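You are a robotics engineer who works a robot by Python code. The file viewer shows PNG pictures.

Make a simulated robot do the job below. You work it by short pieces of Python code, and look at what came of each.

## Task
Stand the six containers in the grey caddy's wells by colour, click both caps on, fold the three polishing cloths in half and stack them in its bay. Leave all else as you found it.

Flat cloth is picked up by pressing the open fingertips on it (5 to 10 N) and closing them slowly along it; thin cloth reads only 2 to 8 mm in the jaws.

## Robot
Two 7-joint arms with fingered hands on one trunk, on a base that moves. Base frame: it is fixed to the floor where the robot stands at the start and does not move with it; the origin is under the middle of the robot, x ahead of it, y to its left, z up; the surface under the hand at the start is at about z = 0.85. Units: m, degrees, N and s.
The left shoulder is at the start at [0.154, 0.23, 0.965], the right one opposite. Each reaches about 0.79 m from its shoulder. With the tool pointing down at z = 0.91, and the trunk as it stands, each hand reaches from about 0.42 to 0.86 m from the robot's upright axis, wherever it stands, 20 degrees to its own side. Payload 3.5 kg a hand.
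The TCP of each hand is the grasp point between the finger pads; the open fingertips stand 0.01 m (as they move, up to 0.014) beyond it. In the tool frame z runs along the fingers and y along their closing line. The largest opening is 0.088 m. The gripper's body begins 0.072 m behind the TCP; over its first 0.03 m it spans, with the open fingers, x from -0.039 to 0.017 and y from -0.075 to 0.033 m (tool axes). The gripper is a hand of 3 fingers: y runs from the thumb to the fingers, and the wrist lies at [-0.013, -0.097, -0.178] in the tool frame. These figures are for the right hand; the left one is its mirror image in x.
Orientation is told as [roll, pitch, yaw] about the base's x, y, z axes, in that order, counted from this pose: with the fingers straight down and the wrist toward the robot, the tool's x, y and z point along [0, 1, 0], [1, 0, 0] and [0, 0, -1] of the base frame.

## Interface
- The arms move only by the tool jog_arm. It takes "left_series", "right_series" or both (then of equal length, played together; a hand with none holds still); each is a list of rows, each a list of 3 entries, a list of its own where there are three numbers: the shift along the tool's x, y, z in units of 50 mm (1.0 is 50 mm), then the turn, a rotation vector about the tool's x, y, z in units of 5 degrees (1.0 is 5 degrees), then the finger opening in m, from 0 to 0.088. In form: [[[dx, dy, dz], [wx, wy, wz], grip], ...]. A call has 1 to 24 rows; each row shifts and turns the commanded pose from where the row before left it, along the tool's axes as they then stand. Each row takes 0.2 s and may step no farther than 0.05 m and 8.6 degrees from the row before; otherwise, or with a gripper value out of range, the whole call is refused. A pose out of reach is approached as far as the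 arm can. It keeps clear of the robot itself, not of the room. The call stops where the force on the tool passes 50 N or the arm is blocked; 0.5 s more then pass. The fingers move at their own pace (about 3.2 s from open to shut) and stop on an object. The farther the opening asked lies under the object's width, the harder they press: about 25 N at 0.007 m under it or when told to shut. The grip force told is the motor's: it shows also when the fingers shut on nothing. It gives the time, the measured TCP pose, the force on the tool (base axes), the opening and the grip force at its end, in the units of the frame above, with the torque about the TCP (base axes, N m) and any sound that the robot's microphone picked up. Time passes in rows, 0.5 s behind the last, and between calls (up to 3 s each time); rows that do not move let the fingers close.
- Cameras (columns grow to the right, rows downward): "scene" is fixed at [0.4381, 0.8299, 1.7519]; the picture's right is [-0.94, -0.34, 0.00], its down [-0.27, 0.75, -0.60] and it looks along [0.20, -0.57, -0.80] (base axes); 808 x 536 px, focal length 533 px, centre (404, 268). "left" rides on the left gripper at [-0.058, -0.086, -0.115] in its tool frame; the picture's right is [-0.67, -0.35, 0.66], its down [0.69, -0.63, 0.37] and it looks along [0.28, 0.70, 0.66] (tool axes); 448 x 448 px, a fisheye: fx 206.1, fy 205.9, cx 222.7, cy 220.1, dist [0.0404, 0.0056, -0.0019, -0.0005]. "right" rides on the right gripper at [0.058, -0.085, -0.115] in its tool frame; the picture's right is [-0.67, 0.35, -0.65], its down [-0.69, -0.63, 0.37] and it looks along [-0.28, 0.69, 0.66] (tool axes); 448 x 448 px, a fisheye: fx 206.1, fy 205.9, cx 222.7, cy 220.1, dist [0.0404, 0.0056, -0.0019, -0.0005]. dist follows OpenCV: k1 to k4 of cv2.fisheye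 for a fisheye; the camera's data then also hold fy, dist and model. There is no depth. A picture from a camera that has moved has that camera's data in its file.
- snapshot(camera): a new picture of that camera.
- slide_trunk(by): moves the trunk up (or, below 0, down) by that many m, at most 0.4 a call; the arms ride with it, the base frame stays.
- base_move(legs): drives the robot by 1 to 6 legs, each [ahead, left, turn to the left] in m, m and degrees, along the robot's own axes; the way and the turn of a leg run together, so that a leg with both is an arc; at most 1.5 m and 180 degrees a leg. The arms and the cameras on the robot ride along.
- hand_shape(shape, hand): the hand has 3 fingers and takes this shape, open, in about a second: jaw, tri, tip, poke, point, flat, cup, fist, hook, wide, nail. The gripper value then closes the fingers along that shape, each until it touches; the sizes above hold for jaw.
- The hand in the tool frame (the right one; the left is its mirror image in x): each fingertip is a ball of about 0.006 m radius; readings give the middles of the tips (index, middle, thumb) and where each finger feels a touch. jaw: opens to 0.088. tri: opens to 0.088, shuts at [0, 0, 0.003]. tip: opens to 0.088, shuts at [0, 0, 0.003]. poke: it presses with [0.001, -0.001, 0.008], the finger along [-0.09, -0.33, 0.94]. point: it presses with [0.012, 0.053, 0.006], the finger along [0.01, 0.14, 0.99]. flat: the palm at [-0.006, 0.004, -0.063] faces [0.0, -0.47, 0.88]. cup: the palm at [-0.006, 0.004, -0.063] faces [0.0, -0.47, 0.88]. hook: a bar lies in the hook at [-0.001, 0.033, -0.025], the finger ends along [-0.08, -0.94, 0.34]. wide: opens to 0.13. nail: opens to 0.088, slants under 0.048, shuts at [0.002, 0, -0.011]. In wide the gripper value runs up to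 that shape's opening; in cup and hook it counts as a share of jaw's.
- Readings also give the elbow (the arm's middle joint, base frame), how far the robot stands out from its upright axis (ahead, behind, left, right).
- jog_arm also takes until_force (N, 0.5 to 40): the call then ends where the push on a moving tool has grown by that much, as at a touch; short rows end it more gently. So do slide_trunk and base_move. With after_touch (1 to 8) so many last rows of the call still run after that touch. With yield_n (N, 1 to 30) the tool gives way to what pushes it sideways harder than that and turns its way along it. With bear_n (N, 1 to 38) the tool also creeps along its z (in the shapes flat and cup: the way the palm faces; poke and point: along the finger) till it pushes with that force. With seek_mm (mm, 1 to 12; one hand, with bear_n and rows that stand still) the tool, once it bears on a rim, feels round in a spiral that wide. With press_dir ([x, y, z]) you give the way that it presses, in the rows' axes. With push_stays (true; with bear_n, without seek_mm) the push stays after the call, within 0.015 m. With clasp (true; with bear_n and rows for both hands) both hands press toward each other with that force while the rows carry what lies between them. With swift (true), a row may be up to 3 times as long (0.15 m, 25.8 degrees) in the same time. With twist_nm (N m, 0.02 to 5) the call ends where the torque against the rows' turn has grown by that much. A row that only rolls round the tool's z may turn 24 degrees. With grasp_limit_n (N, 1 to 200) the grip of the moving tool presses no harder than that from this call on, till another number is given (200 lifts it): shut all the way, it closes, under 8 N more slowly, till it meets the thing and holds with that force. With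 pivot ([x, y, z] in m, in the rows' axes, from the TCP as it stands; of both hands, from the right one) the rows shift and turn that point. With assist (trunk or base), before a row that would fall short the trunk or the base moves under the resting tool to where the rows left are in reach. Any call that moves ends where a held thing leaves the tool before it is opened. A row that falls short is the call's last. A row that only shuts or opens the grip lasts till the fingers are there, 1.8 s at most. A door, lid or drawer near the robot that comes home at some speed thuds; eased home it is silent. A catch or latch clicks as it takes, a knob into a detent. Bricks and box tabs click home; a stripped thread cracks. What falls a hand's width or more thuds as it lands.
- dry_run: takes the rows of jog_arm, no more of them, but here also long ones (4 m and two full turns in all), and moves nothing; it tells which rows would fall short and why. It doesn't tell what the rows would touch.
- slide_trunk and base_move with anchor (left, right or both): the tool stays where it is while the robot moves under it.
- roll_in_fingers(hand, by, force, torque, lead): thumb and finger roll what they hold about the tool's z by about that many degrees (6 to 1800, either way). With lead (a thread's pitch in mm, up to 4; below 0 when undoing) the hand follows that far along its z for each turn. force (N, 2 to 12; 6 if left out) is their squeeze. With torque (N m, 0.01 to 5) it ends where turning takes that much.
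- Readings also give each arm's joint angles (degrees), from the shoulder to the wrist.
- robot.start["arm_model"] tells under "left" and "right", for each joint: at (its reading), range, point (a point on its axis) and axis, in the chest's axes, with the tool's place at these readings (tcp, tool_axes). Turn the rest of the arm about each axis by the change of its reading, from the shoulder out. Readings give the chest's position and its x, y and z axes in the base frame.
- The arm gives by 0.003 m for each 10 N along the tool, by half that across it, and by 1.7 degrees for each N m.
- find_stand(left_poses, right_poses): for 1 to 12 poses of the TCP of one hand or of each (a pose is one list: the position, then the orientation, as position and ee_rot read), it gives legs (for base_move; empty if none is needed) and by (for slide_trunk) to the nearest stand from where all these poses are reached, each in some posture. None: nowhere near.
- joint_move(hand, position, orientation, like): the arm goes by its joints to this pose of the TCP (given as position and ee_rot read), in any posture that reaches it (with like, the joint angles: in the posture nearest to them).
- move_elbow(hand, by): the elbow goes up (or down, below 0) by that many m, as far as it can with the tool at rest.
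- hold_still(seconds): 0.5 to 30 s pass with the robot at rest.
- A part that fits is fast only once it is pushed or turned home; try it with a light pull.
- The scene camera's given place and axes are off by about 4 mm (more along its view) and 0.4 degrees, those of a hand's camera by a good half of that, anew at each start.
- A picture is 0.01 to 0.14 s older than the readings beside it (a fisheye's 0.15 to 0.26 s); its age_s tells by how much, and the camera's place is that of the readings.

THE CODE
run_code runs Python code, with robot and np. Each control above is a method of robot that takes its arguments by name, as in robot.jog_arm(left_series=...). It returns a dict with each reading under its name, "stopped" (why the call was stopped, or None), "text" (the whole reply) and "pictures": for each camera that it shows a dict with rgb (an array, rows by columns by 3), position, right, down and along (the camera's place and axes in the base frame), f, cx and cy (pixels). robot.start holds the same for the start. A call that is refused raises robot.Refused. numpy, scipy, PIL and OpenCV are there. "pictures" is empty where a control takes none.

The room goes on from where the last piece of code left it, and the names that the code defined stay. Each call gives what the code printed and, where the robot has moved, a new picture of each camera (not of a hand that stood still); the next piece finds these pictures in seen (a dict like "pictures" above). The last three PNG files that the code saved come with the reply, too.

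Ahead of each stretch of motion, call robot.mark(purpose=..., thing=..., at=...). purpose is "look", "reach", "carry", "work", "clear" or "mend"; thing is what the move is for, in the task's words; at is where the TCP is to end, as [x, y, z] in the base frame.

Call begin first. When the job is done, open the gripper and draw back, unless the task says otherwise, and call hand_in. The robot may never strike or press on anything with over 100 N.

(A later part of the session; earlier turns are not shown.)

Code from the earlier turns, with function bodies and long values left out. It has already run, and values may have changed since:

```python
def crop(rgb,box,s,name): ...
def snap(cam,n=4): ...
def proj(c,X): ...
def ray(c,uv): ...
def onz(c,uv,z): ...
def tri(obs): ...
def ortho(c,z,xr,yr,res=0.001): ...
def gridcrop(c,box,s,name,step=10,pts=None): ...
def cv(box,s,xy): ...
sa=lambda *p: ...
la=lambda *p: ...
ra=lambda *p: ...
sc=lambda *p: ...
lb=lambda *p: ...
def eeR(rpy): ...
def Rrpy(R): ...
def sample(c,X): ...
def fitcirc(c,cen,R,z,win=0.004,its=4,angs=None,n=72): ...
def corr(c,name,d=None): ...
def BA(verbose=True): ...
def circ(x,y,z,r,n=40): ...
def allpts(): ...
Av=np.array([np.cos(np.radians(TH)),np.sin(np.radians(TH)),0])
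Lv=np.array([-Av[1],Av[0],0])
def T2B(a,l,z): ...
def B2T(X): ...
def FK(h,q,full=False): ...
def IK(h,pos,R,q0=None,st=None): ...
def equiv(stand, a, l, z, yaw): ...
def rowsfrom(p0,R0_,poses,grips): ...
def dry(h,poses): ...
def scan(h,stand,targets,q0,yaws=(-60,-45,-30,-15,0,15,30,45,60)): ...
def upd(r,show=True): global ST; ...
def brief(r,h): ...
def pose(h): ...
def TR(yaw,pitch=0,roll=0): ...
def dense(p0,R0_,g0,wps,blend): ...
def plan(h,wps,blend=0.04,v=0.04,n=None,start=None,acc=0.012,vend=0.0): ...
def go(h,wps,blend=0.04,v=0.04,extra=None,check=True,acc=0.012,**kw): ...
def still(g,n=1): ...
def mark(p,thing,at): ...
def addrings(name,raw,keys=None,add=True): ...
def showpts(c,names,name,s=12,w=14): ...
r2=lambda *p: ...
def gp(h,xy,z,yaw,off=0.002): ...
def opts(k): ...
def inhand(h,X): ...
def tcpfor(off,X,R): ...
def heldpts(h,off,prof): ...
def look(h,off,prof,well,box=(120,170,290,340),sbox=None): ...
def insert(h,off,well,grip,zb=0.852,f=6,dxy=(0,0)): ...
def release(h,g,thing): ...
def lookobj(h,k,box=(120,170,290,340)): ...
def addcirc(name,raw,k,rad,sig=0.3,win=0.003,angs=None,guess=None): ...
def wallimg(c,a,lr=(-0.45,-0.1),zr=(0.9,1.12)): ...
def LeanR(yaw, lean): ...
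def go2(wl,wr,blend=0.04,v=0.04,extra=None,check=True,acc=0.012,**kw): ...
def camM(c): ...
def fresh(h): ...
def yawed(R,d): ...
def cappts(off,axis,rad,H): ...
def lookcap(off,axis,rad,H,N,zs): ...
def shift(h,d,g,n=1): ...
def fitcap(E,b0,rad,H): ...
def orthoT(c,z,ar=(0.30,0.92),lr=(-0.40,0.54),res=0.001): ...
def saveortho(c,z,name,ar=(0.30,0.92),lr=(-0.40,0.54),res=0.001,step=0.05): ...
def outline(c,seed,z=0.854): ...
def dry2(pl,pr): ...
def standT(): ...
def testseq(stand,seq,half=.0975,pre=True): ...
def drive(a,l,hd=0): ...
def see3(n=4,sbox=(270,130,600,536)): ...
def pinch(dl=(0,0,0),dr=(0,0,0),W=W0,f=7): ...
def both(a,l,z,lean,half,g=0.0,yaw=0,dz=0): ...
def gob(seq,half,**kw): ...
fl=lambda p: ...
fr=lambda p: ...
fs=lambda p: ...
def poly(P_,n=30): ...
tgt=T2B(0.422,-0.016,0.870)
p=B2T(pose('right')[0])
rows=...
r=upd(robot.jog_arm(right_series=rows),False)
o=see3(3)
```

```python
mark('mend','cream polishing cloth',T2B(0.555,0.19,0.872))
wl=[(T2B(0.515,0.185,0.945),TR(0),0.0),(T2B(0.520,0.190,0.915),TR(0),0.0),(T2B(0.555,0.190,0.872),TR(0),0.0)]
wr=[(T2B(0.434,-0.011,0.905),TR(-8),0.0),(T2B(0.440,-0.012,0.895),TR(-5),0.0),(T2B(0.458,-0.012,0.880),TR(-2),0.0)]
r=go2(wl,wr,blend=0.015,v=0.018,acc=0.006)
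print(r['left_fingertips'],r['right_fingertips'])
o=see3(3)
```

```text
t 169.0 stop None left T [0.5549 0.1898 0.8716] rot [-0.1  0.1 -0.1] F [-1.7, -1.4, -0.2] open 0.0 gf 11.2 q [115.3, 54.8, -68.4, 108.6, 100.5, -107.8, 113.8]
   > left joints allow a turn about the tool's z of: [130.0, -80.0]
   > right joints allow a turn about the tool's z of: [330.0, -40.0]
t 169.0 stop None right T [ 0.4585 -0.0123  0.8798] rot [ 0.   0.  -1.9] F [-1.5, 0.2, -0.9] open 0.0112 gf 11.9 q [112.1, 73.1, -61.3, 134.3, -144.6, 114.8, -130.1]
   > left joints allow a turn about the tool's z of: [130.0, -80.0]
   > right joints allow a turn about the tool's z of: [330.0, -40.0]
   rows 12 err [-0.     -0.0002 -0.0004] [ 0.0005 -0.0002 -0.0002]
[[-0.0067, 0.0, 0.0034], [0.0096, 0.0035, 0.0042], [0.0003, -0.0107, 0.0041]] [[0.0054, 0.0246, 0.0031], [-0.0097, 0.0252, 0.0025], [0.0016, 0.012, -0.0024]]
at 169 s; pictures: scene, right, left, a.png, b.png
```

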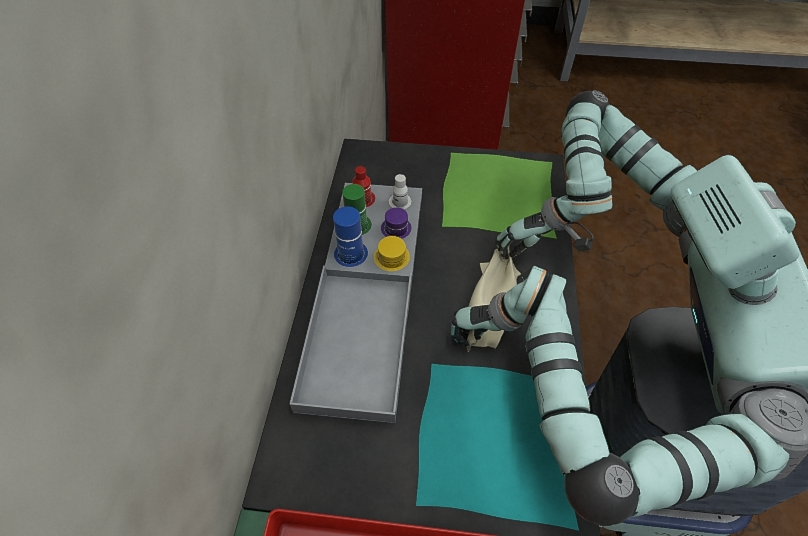

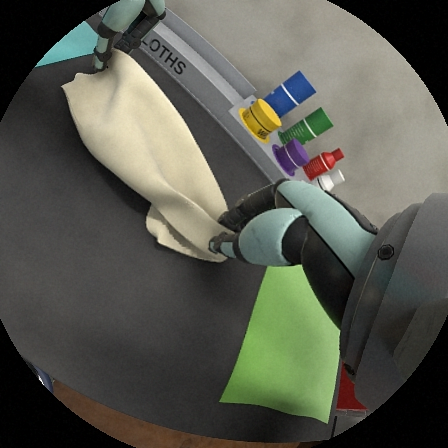

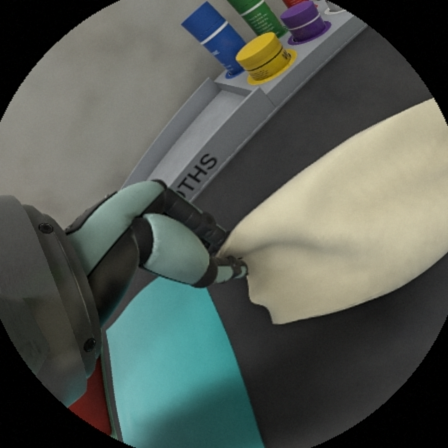

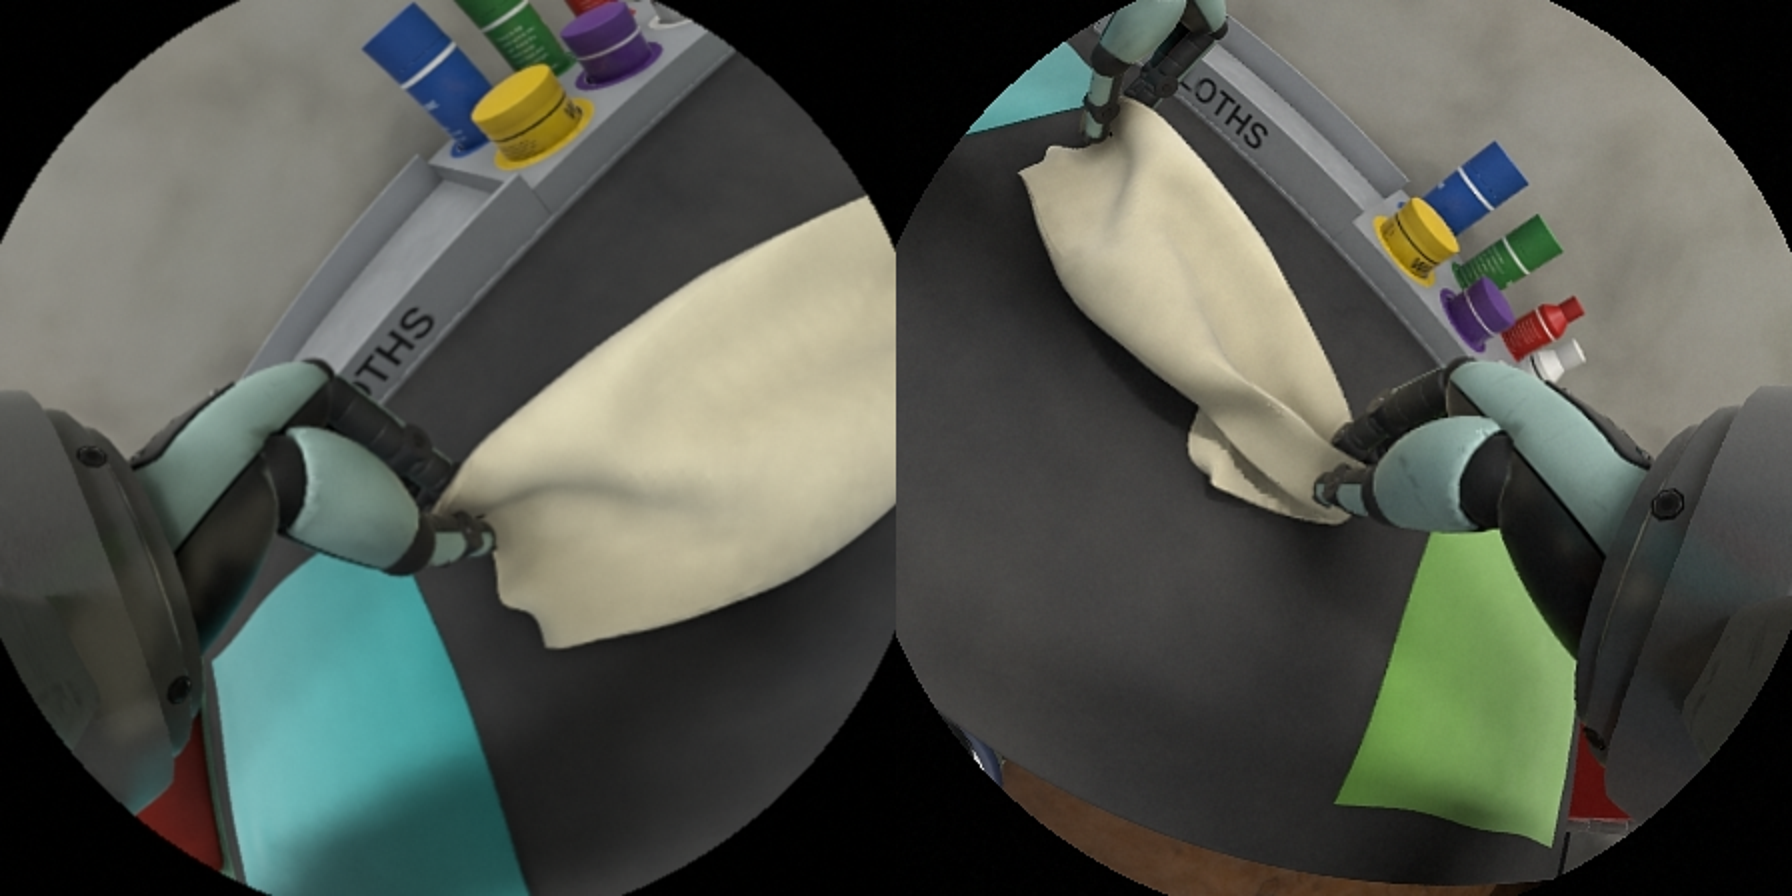

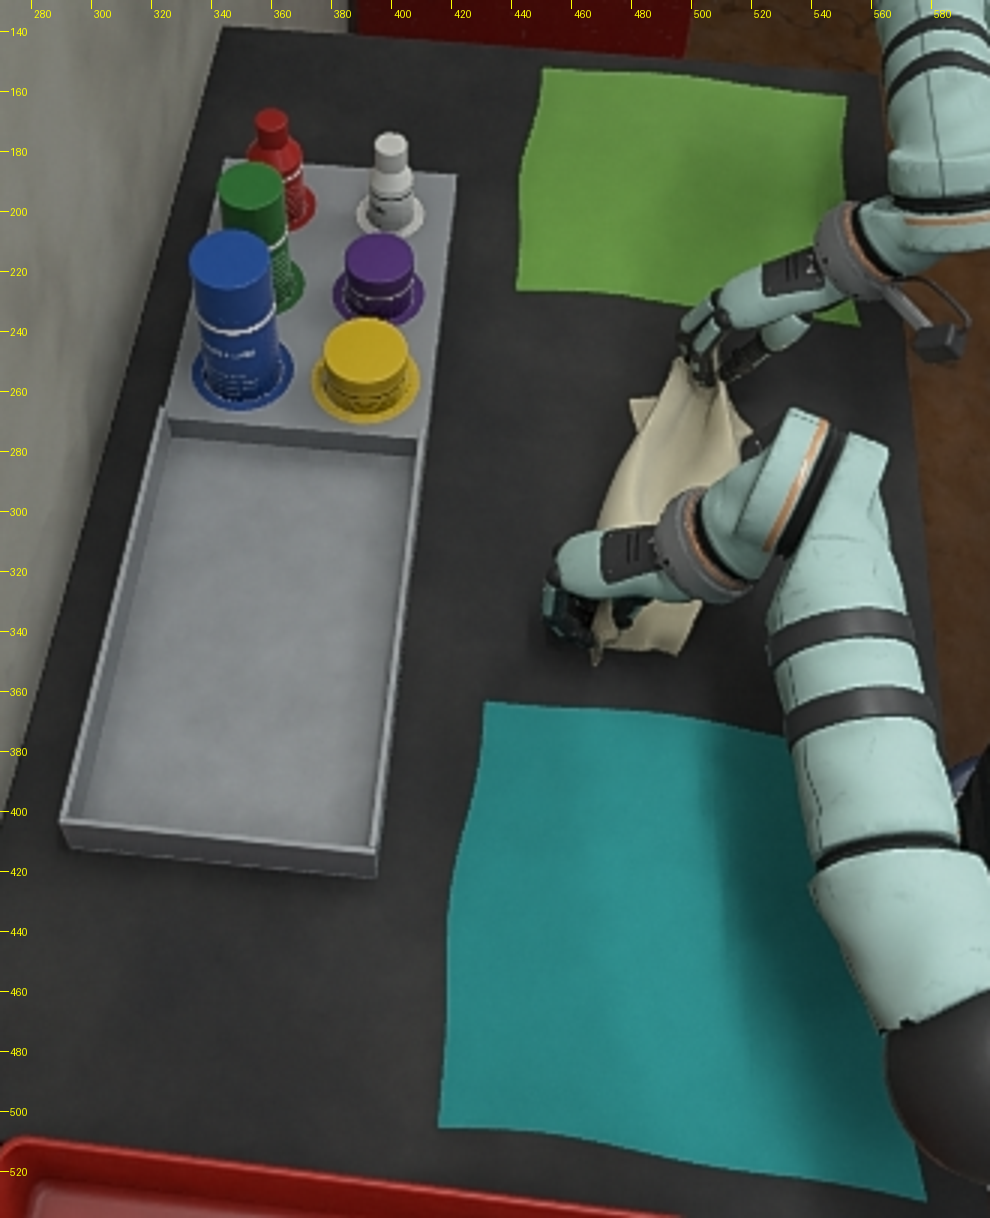

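```python
o={k:snap(k,8) for k in('left','right','scene')}
cr=corr(o['right'],'right');cl=corr(o['left'],'left');cs=corr(o['scene'],'scene')
saveortho(cl,0.857,'a.png',ar=(0.38,0.64),lr=(-0.05,0.25),res=0.0003,step=0.02)
gridcrop(o['scene'],(440,230,530,360),9,'b.png',step=10)
gridcrop(o['right'],(40,30,260,280),4.5,'c.png',step=20)
```

```text
at 169 s; pictures: a.png, b.png, c.png
```

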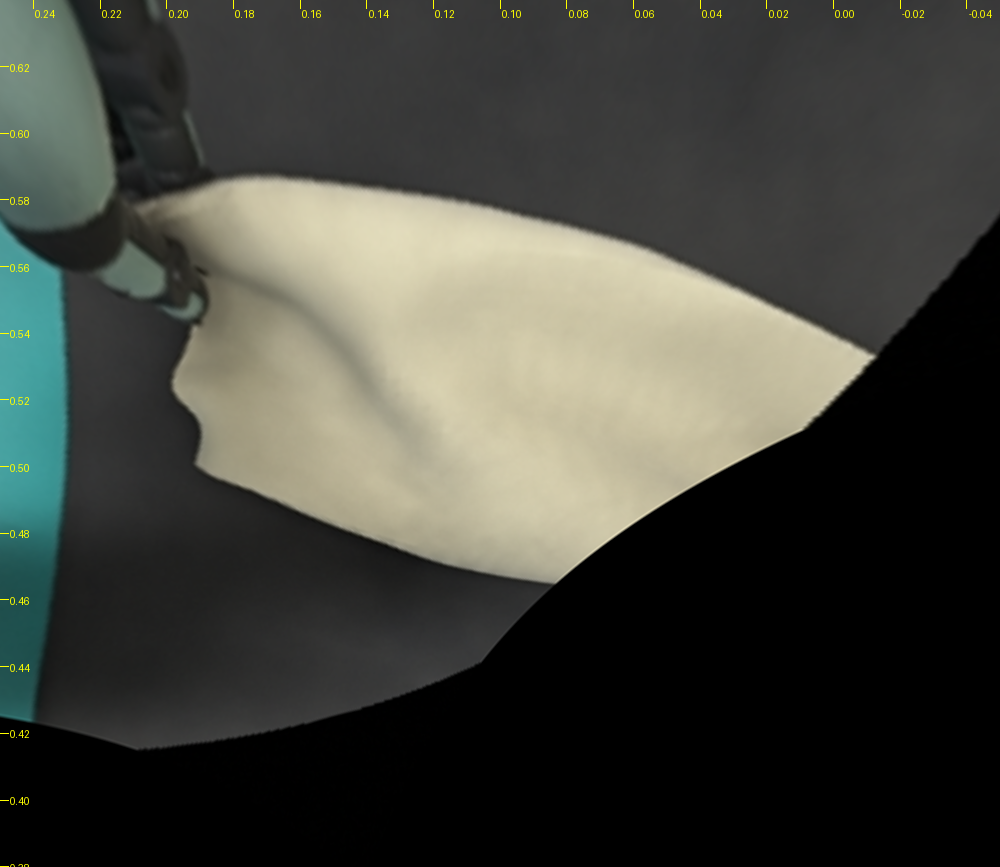

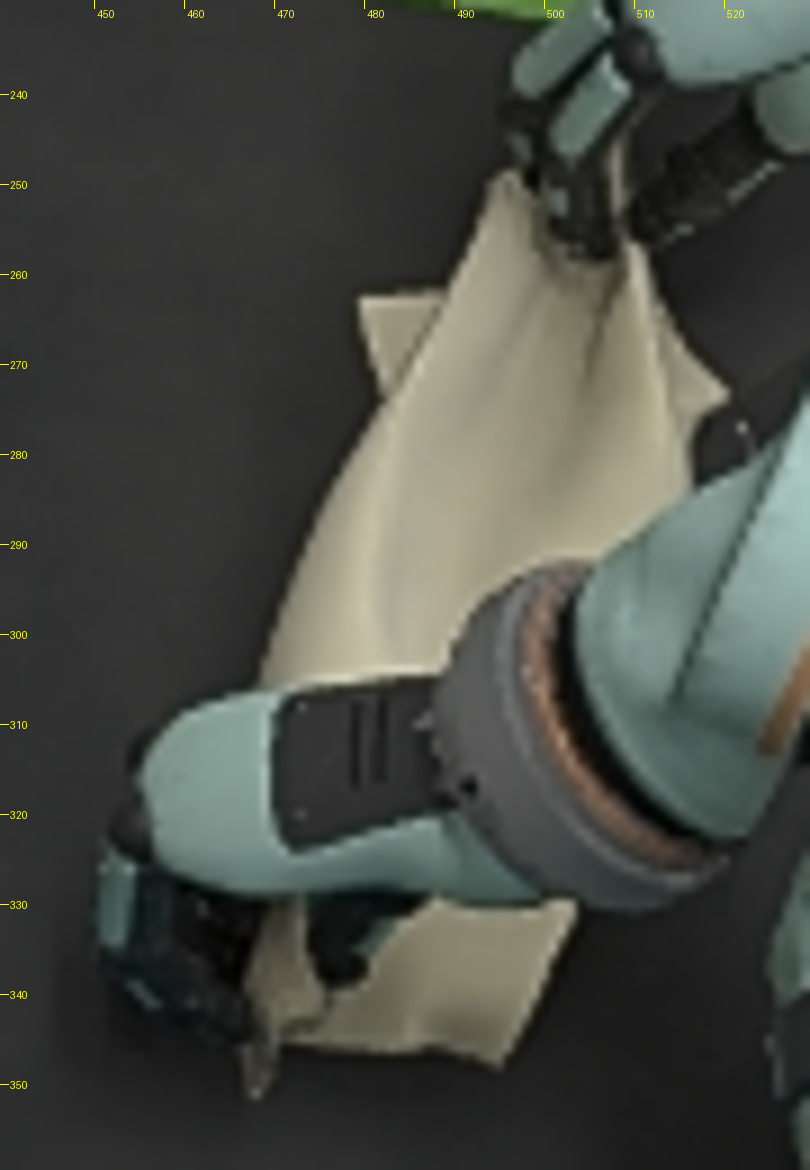

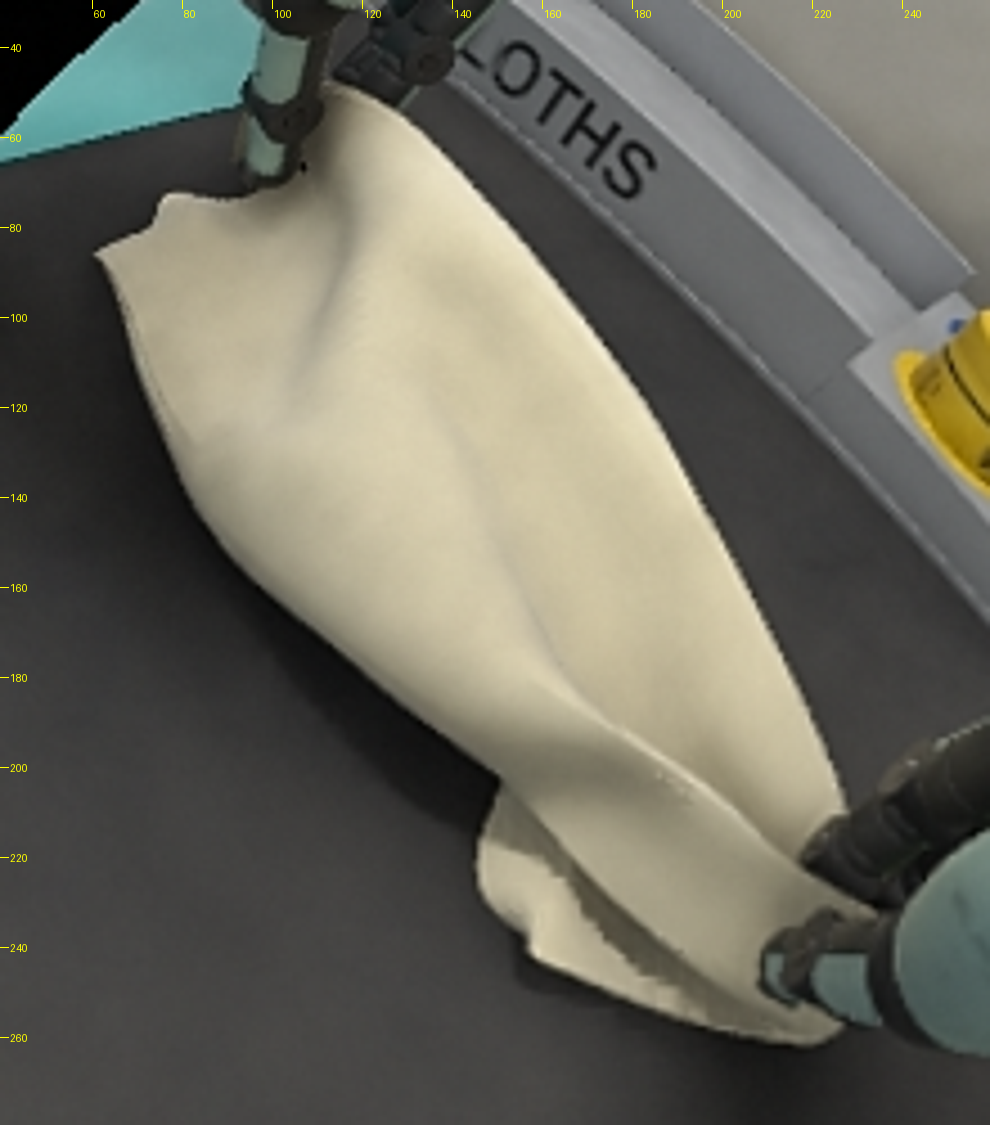

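```python
tgt=T2B(0.497,0.171,0.892)
mark('mend','cream polishing cloth',tgt)
r=upd(robot.jog_arm(left_series=still(0.035)),False);print(r['left_opening'],r['stopped'])
r=go('left',[(T2B(0.553,0.190,0.905),TR(0),0.052),(T2B(0.505,0.173,0.905),LeanR(-8,3),0.052),(tgt,LeanR(-8,3),0.052)],blend=0.015,v=0.02,acc=0.008)
o={k:snap(k,8) for k in('left','right','scene')}
cr=corr(o['right'],'right');cl=corr(o['left'],'left');cs=corr(o['scene'],'scene')
saveortho(cl,0.857,'a.png',ar=(0.38,0.64),lr=(-0.05,0.25),res=0.0003,step=0.02)
gridcrop(o['scene'],(440,230,530,360),9,'b.png',step=10)
gridcrop(o['right'],(40,30,260,280),4.5,'c.png',step=20)
```

```text
0.0343 None
t 172.2 stop None left T [0.4971 0.1714 0.8921] rot [ 0.4 -2.9 -7.7] F [1.6, -0.6, 0.1] open 0.0508 gf 0.0 q [118.1, 56.2, -66.3, 120.7, 103.7, -110.8, 118.7]
   > left joints allow a turn about the tool's z of: [130.0, -80.0]
   rows 8 err [0.     0.0004 0.0001]
at 172 s; pictures: scene, left, a.png, b.png, c.png
```

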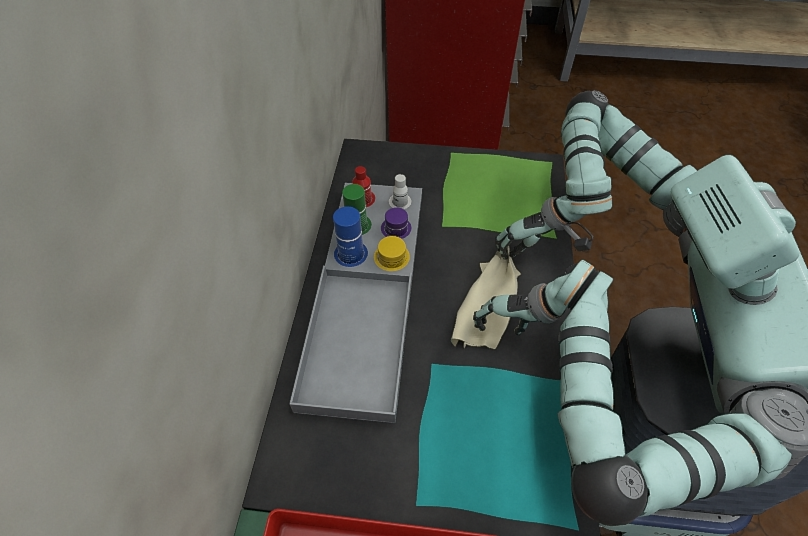

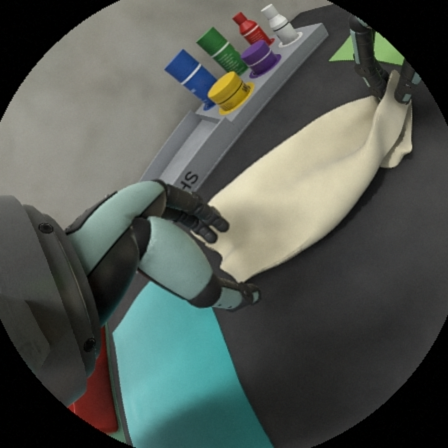

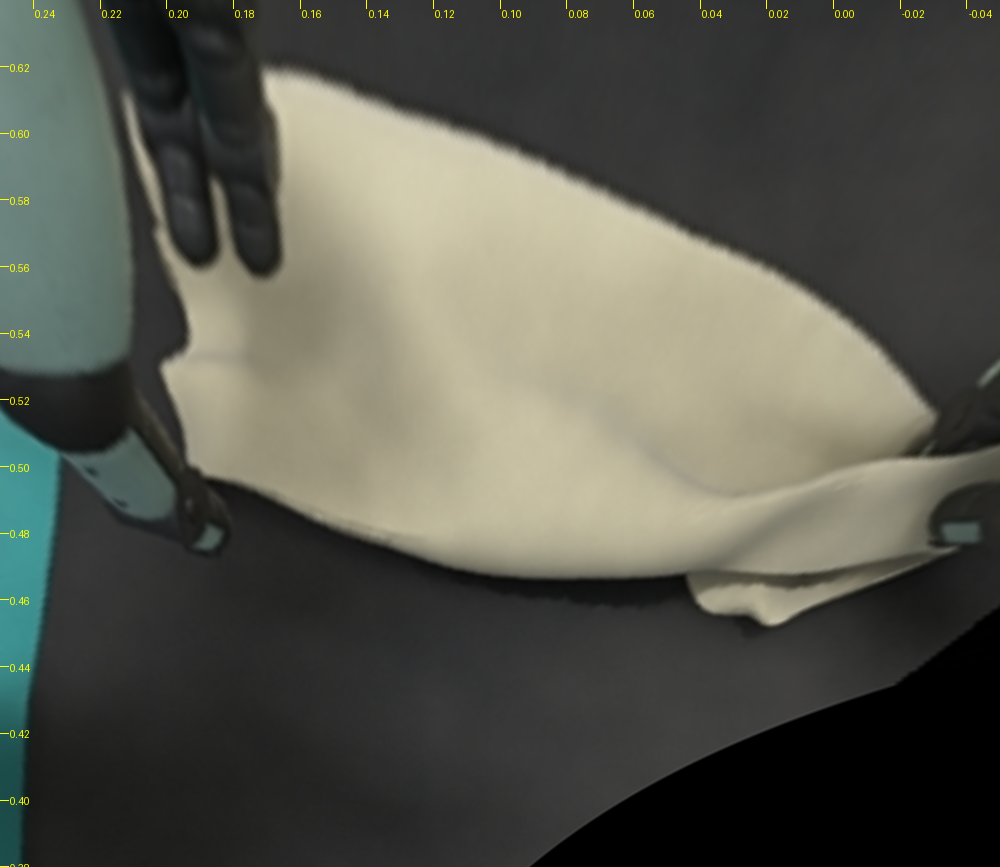

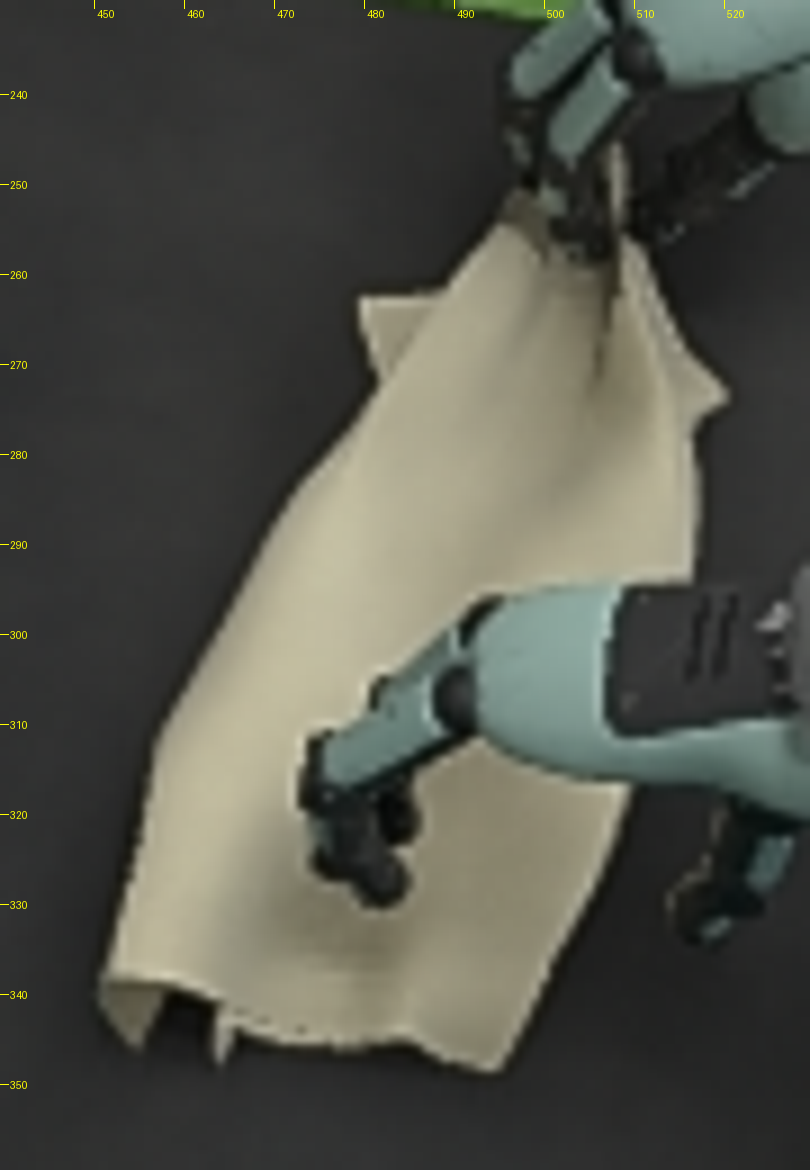

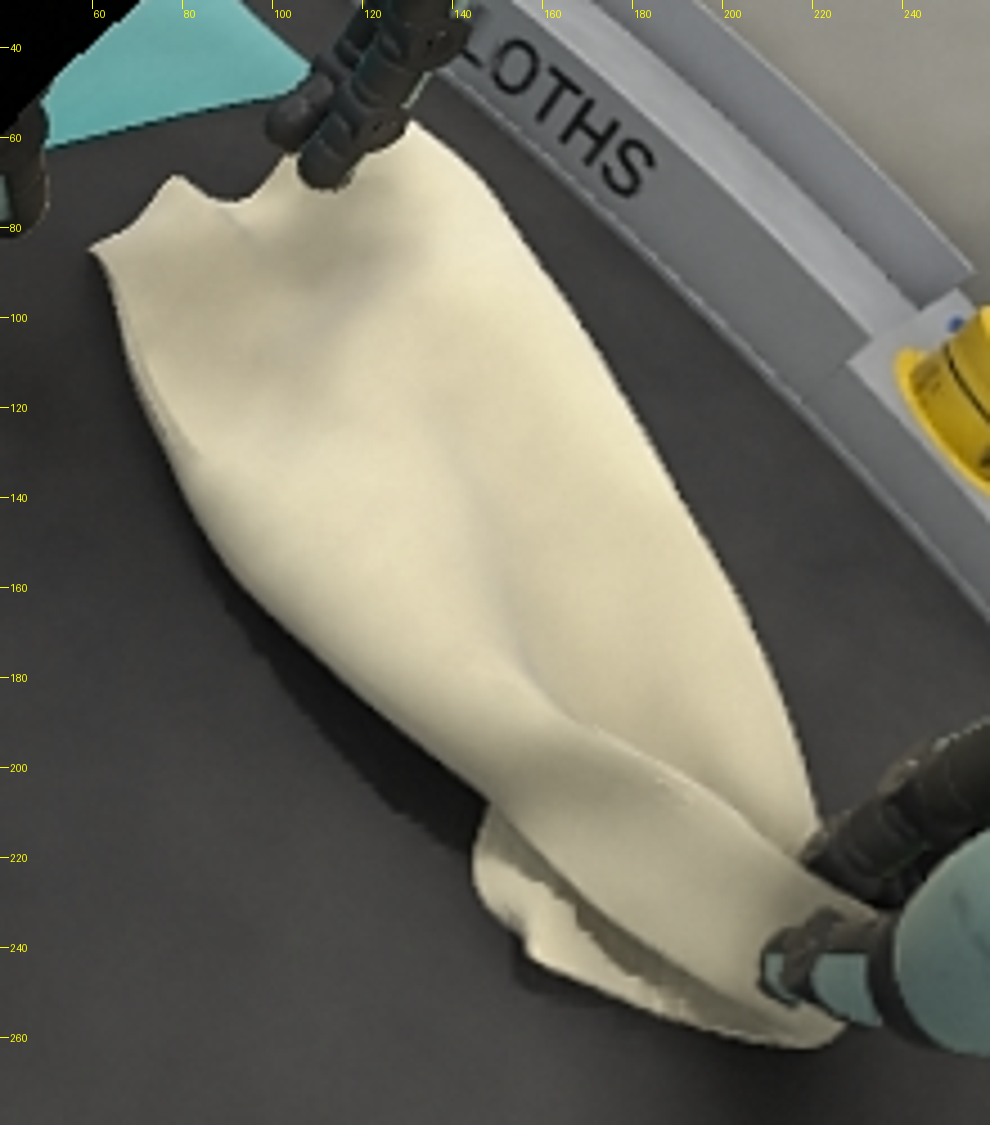

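```python
tgt=T2B(0.495,0.172,0.864)
mark('mend','cream polishing cloth',tgt)
r=go('left',[(tgt,LeanR(-8,3),0.052)],v=0.015,acc=0.008)
r=upd(robot.jog_arm(left_series=still(0.052,3)+still(0.0,2),bear_n=6,grasp_limit_n=12),False);brief(r,'left');print(r['left_fingertips'])
o=see3(3)
gridcrop(o['left'],(170,170,310,310),7,'c.png')
```

```text
t 173.4 stop None left T [0.4955 0.1719 0.8634] rot [ 0.5 -2.8 -8.2] F [1.8, -1.6, 0.7] open 0.0508 gf 0.0 q [114.6, 55.8, -67.5, 122.8, 98.9, -109.2, 119.5]
   > left joints allow a turn about the tool's z of: [130.0, -90.0]
   rows 4 err [ 0.0005 -0.     -0.0006]
t 177.1 stop None left T [0.4971 0.1715 0.8623] rot [ 0.3 -3.2 -8.1] F [6.8, 1.2, 10.2] open 0.0083 gf 11.5 q [114.2, 55.7, -67.6, 122.8, 98.0, -109.0, 119.5]
   > left joints allow a turn about the tool's z of: [130.0, -90.0]
[[-0.0044, 0.0007, 0.0034], [0.0087, 0.0089, 0.0007], [0.0007, -0.0135, 0.0017]]
at 177 s; pictures: scene, left, a.png, b.png, c.png
```

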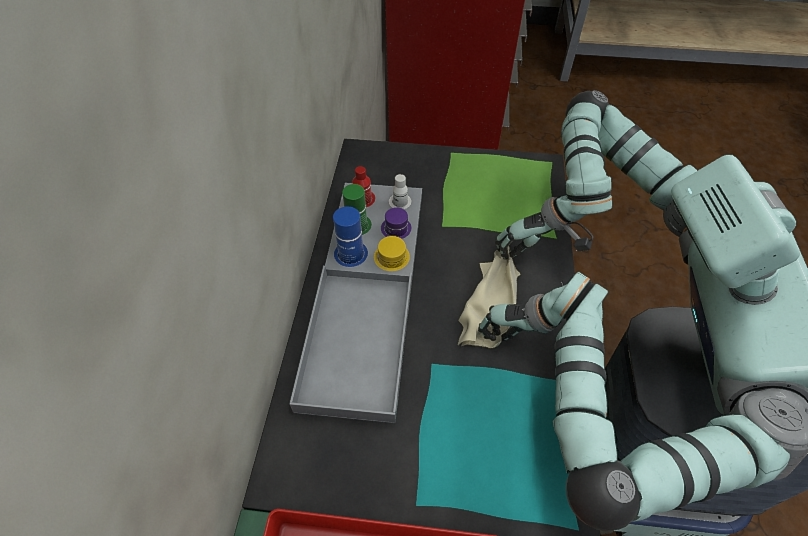

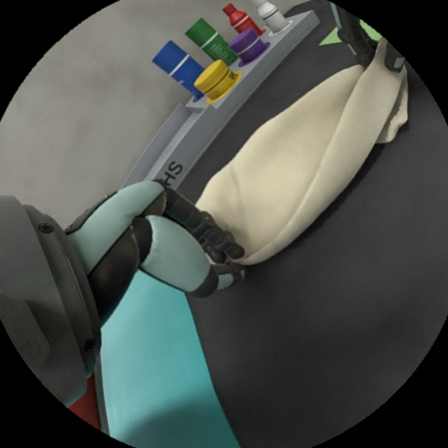

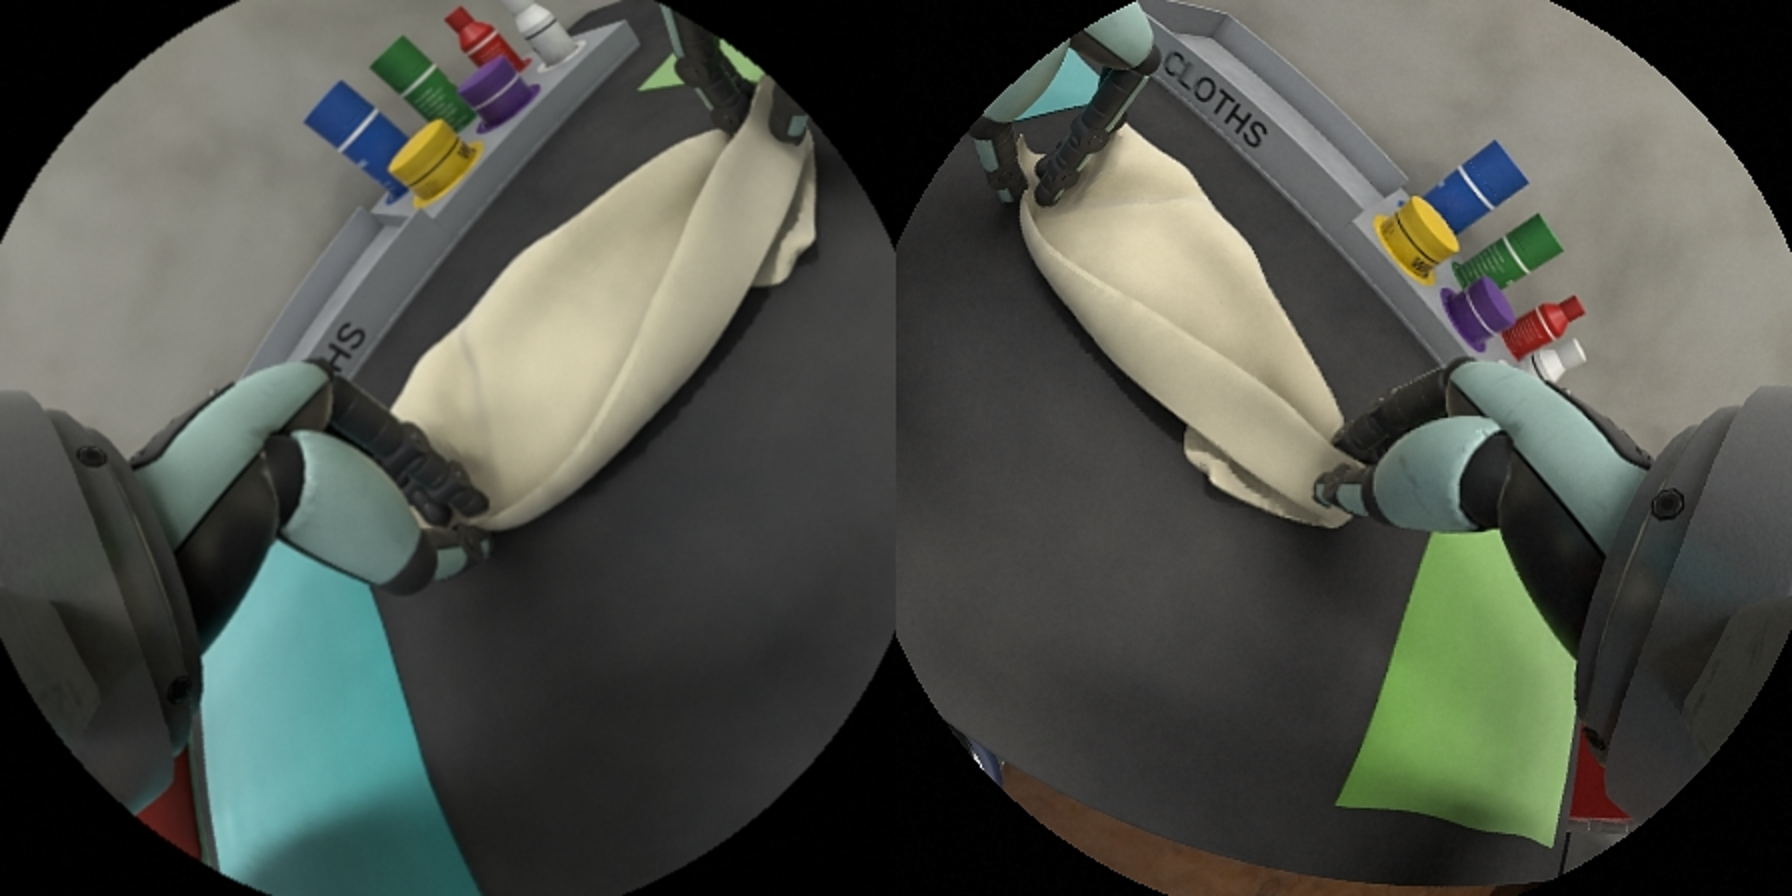

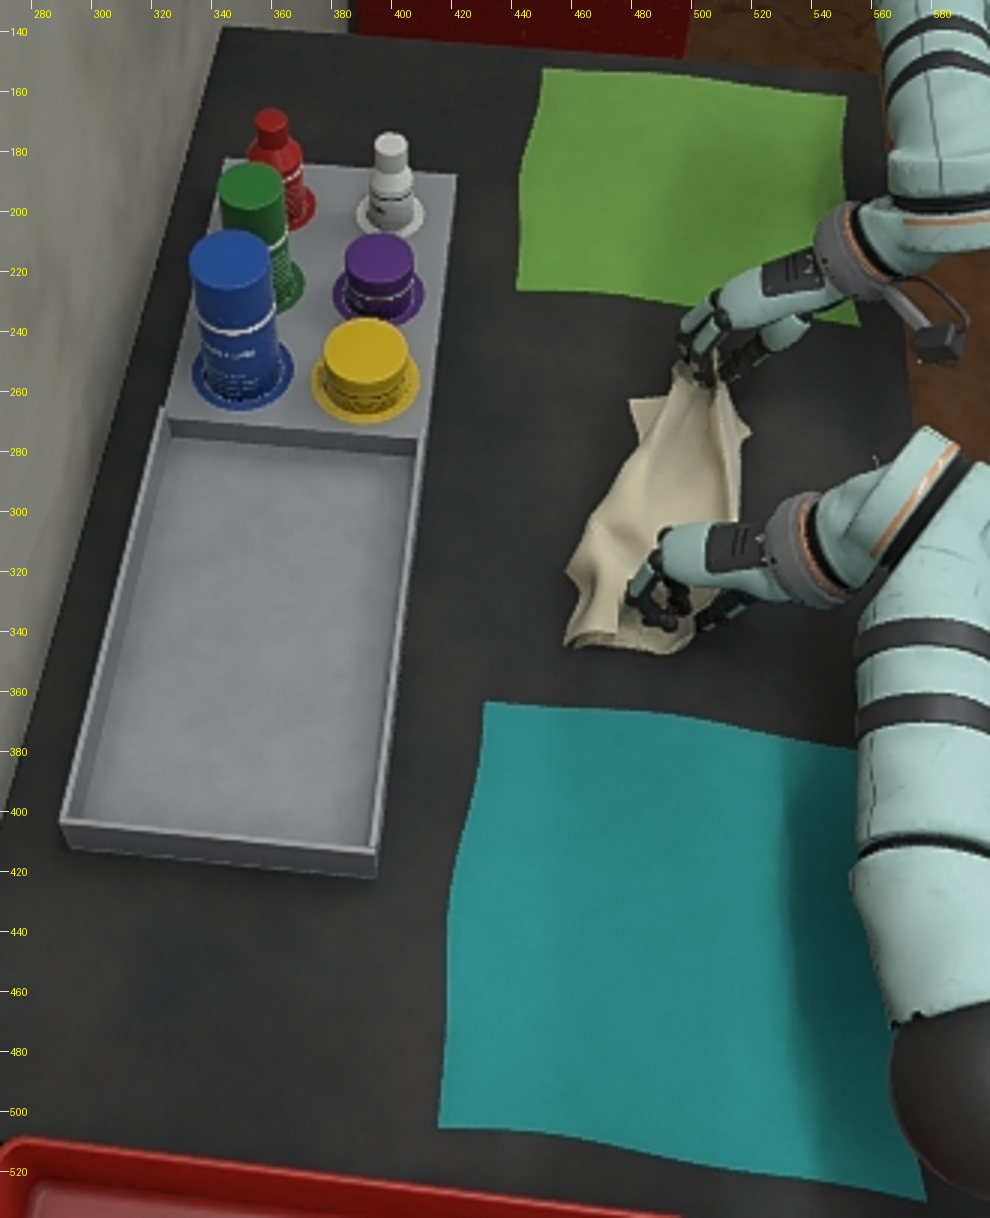

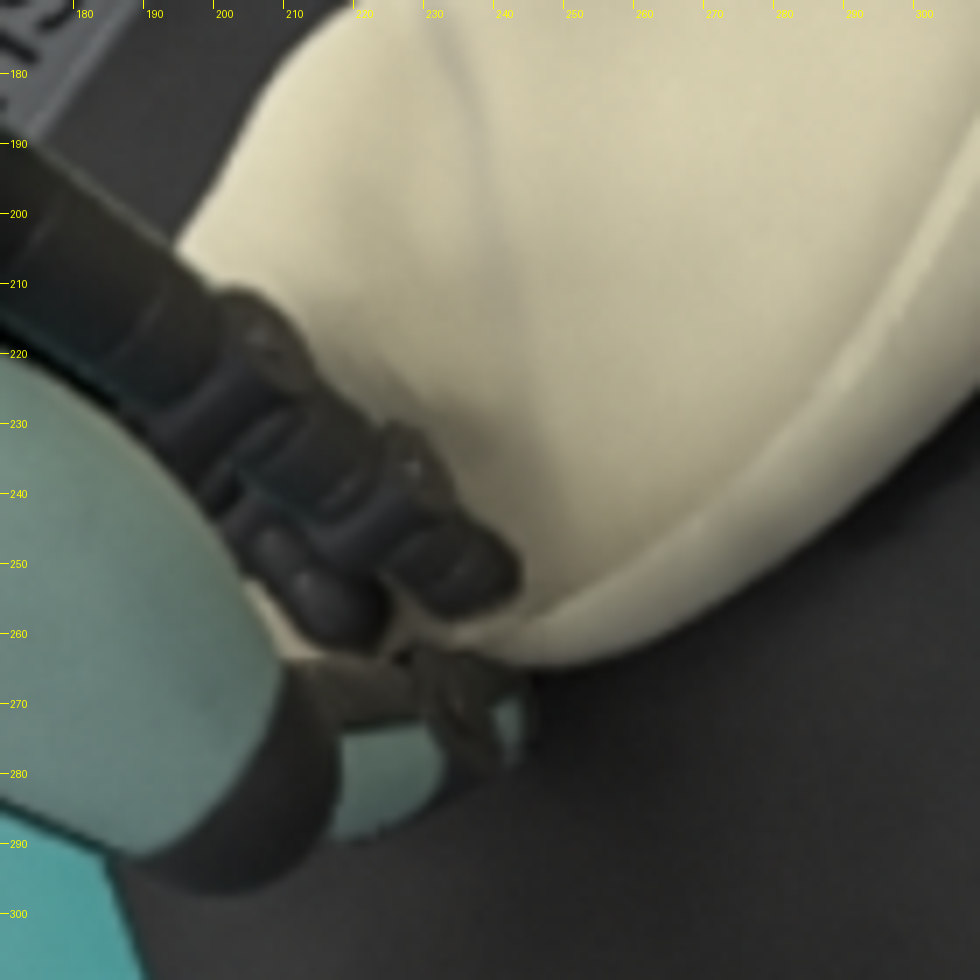

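```python
o={k:snap(k,8) for k in('right',)}
gridcrop(o['right'],(30,40,130,140),9,'a.png',step=10)
rows=shift('left',[0,0,0.003],0.0,1)+still(0.0,4)
r=upd(robot.jog_arm(left_series=rows),False);brief(r,'left');print(r['left_fingertips'])
o={k:snap(k,8) for k in('right','left')}
gridcrop(o['right'],(30,40,130,140),9,'b.png',step=10)
gridcrop(o['left'],(170,170,310,310),7,'c.png')
```

```text
t 178.3 stop None left T [0.4961 0.1714 0.8629] rot [ 0.3 -3.3 -8.1] F [4.4, -0.8, 3.0] open 0.004 gf 12.0 q [114.4, 55.8, -67.6, 123.1, 98.1, -109.1, 119.8]
   > left joints allow a turn about the tool's z of: [130.0, -90.0]
[[-0.0045, -0.0004, 0.0031], [0.0094, 0.0057, 0.0008], [0.0025, -0.0111, 0.0005]]
at 178 s; pictures: scene, left, a.png, b.png, c.png
```

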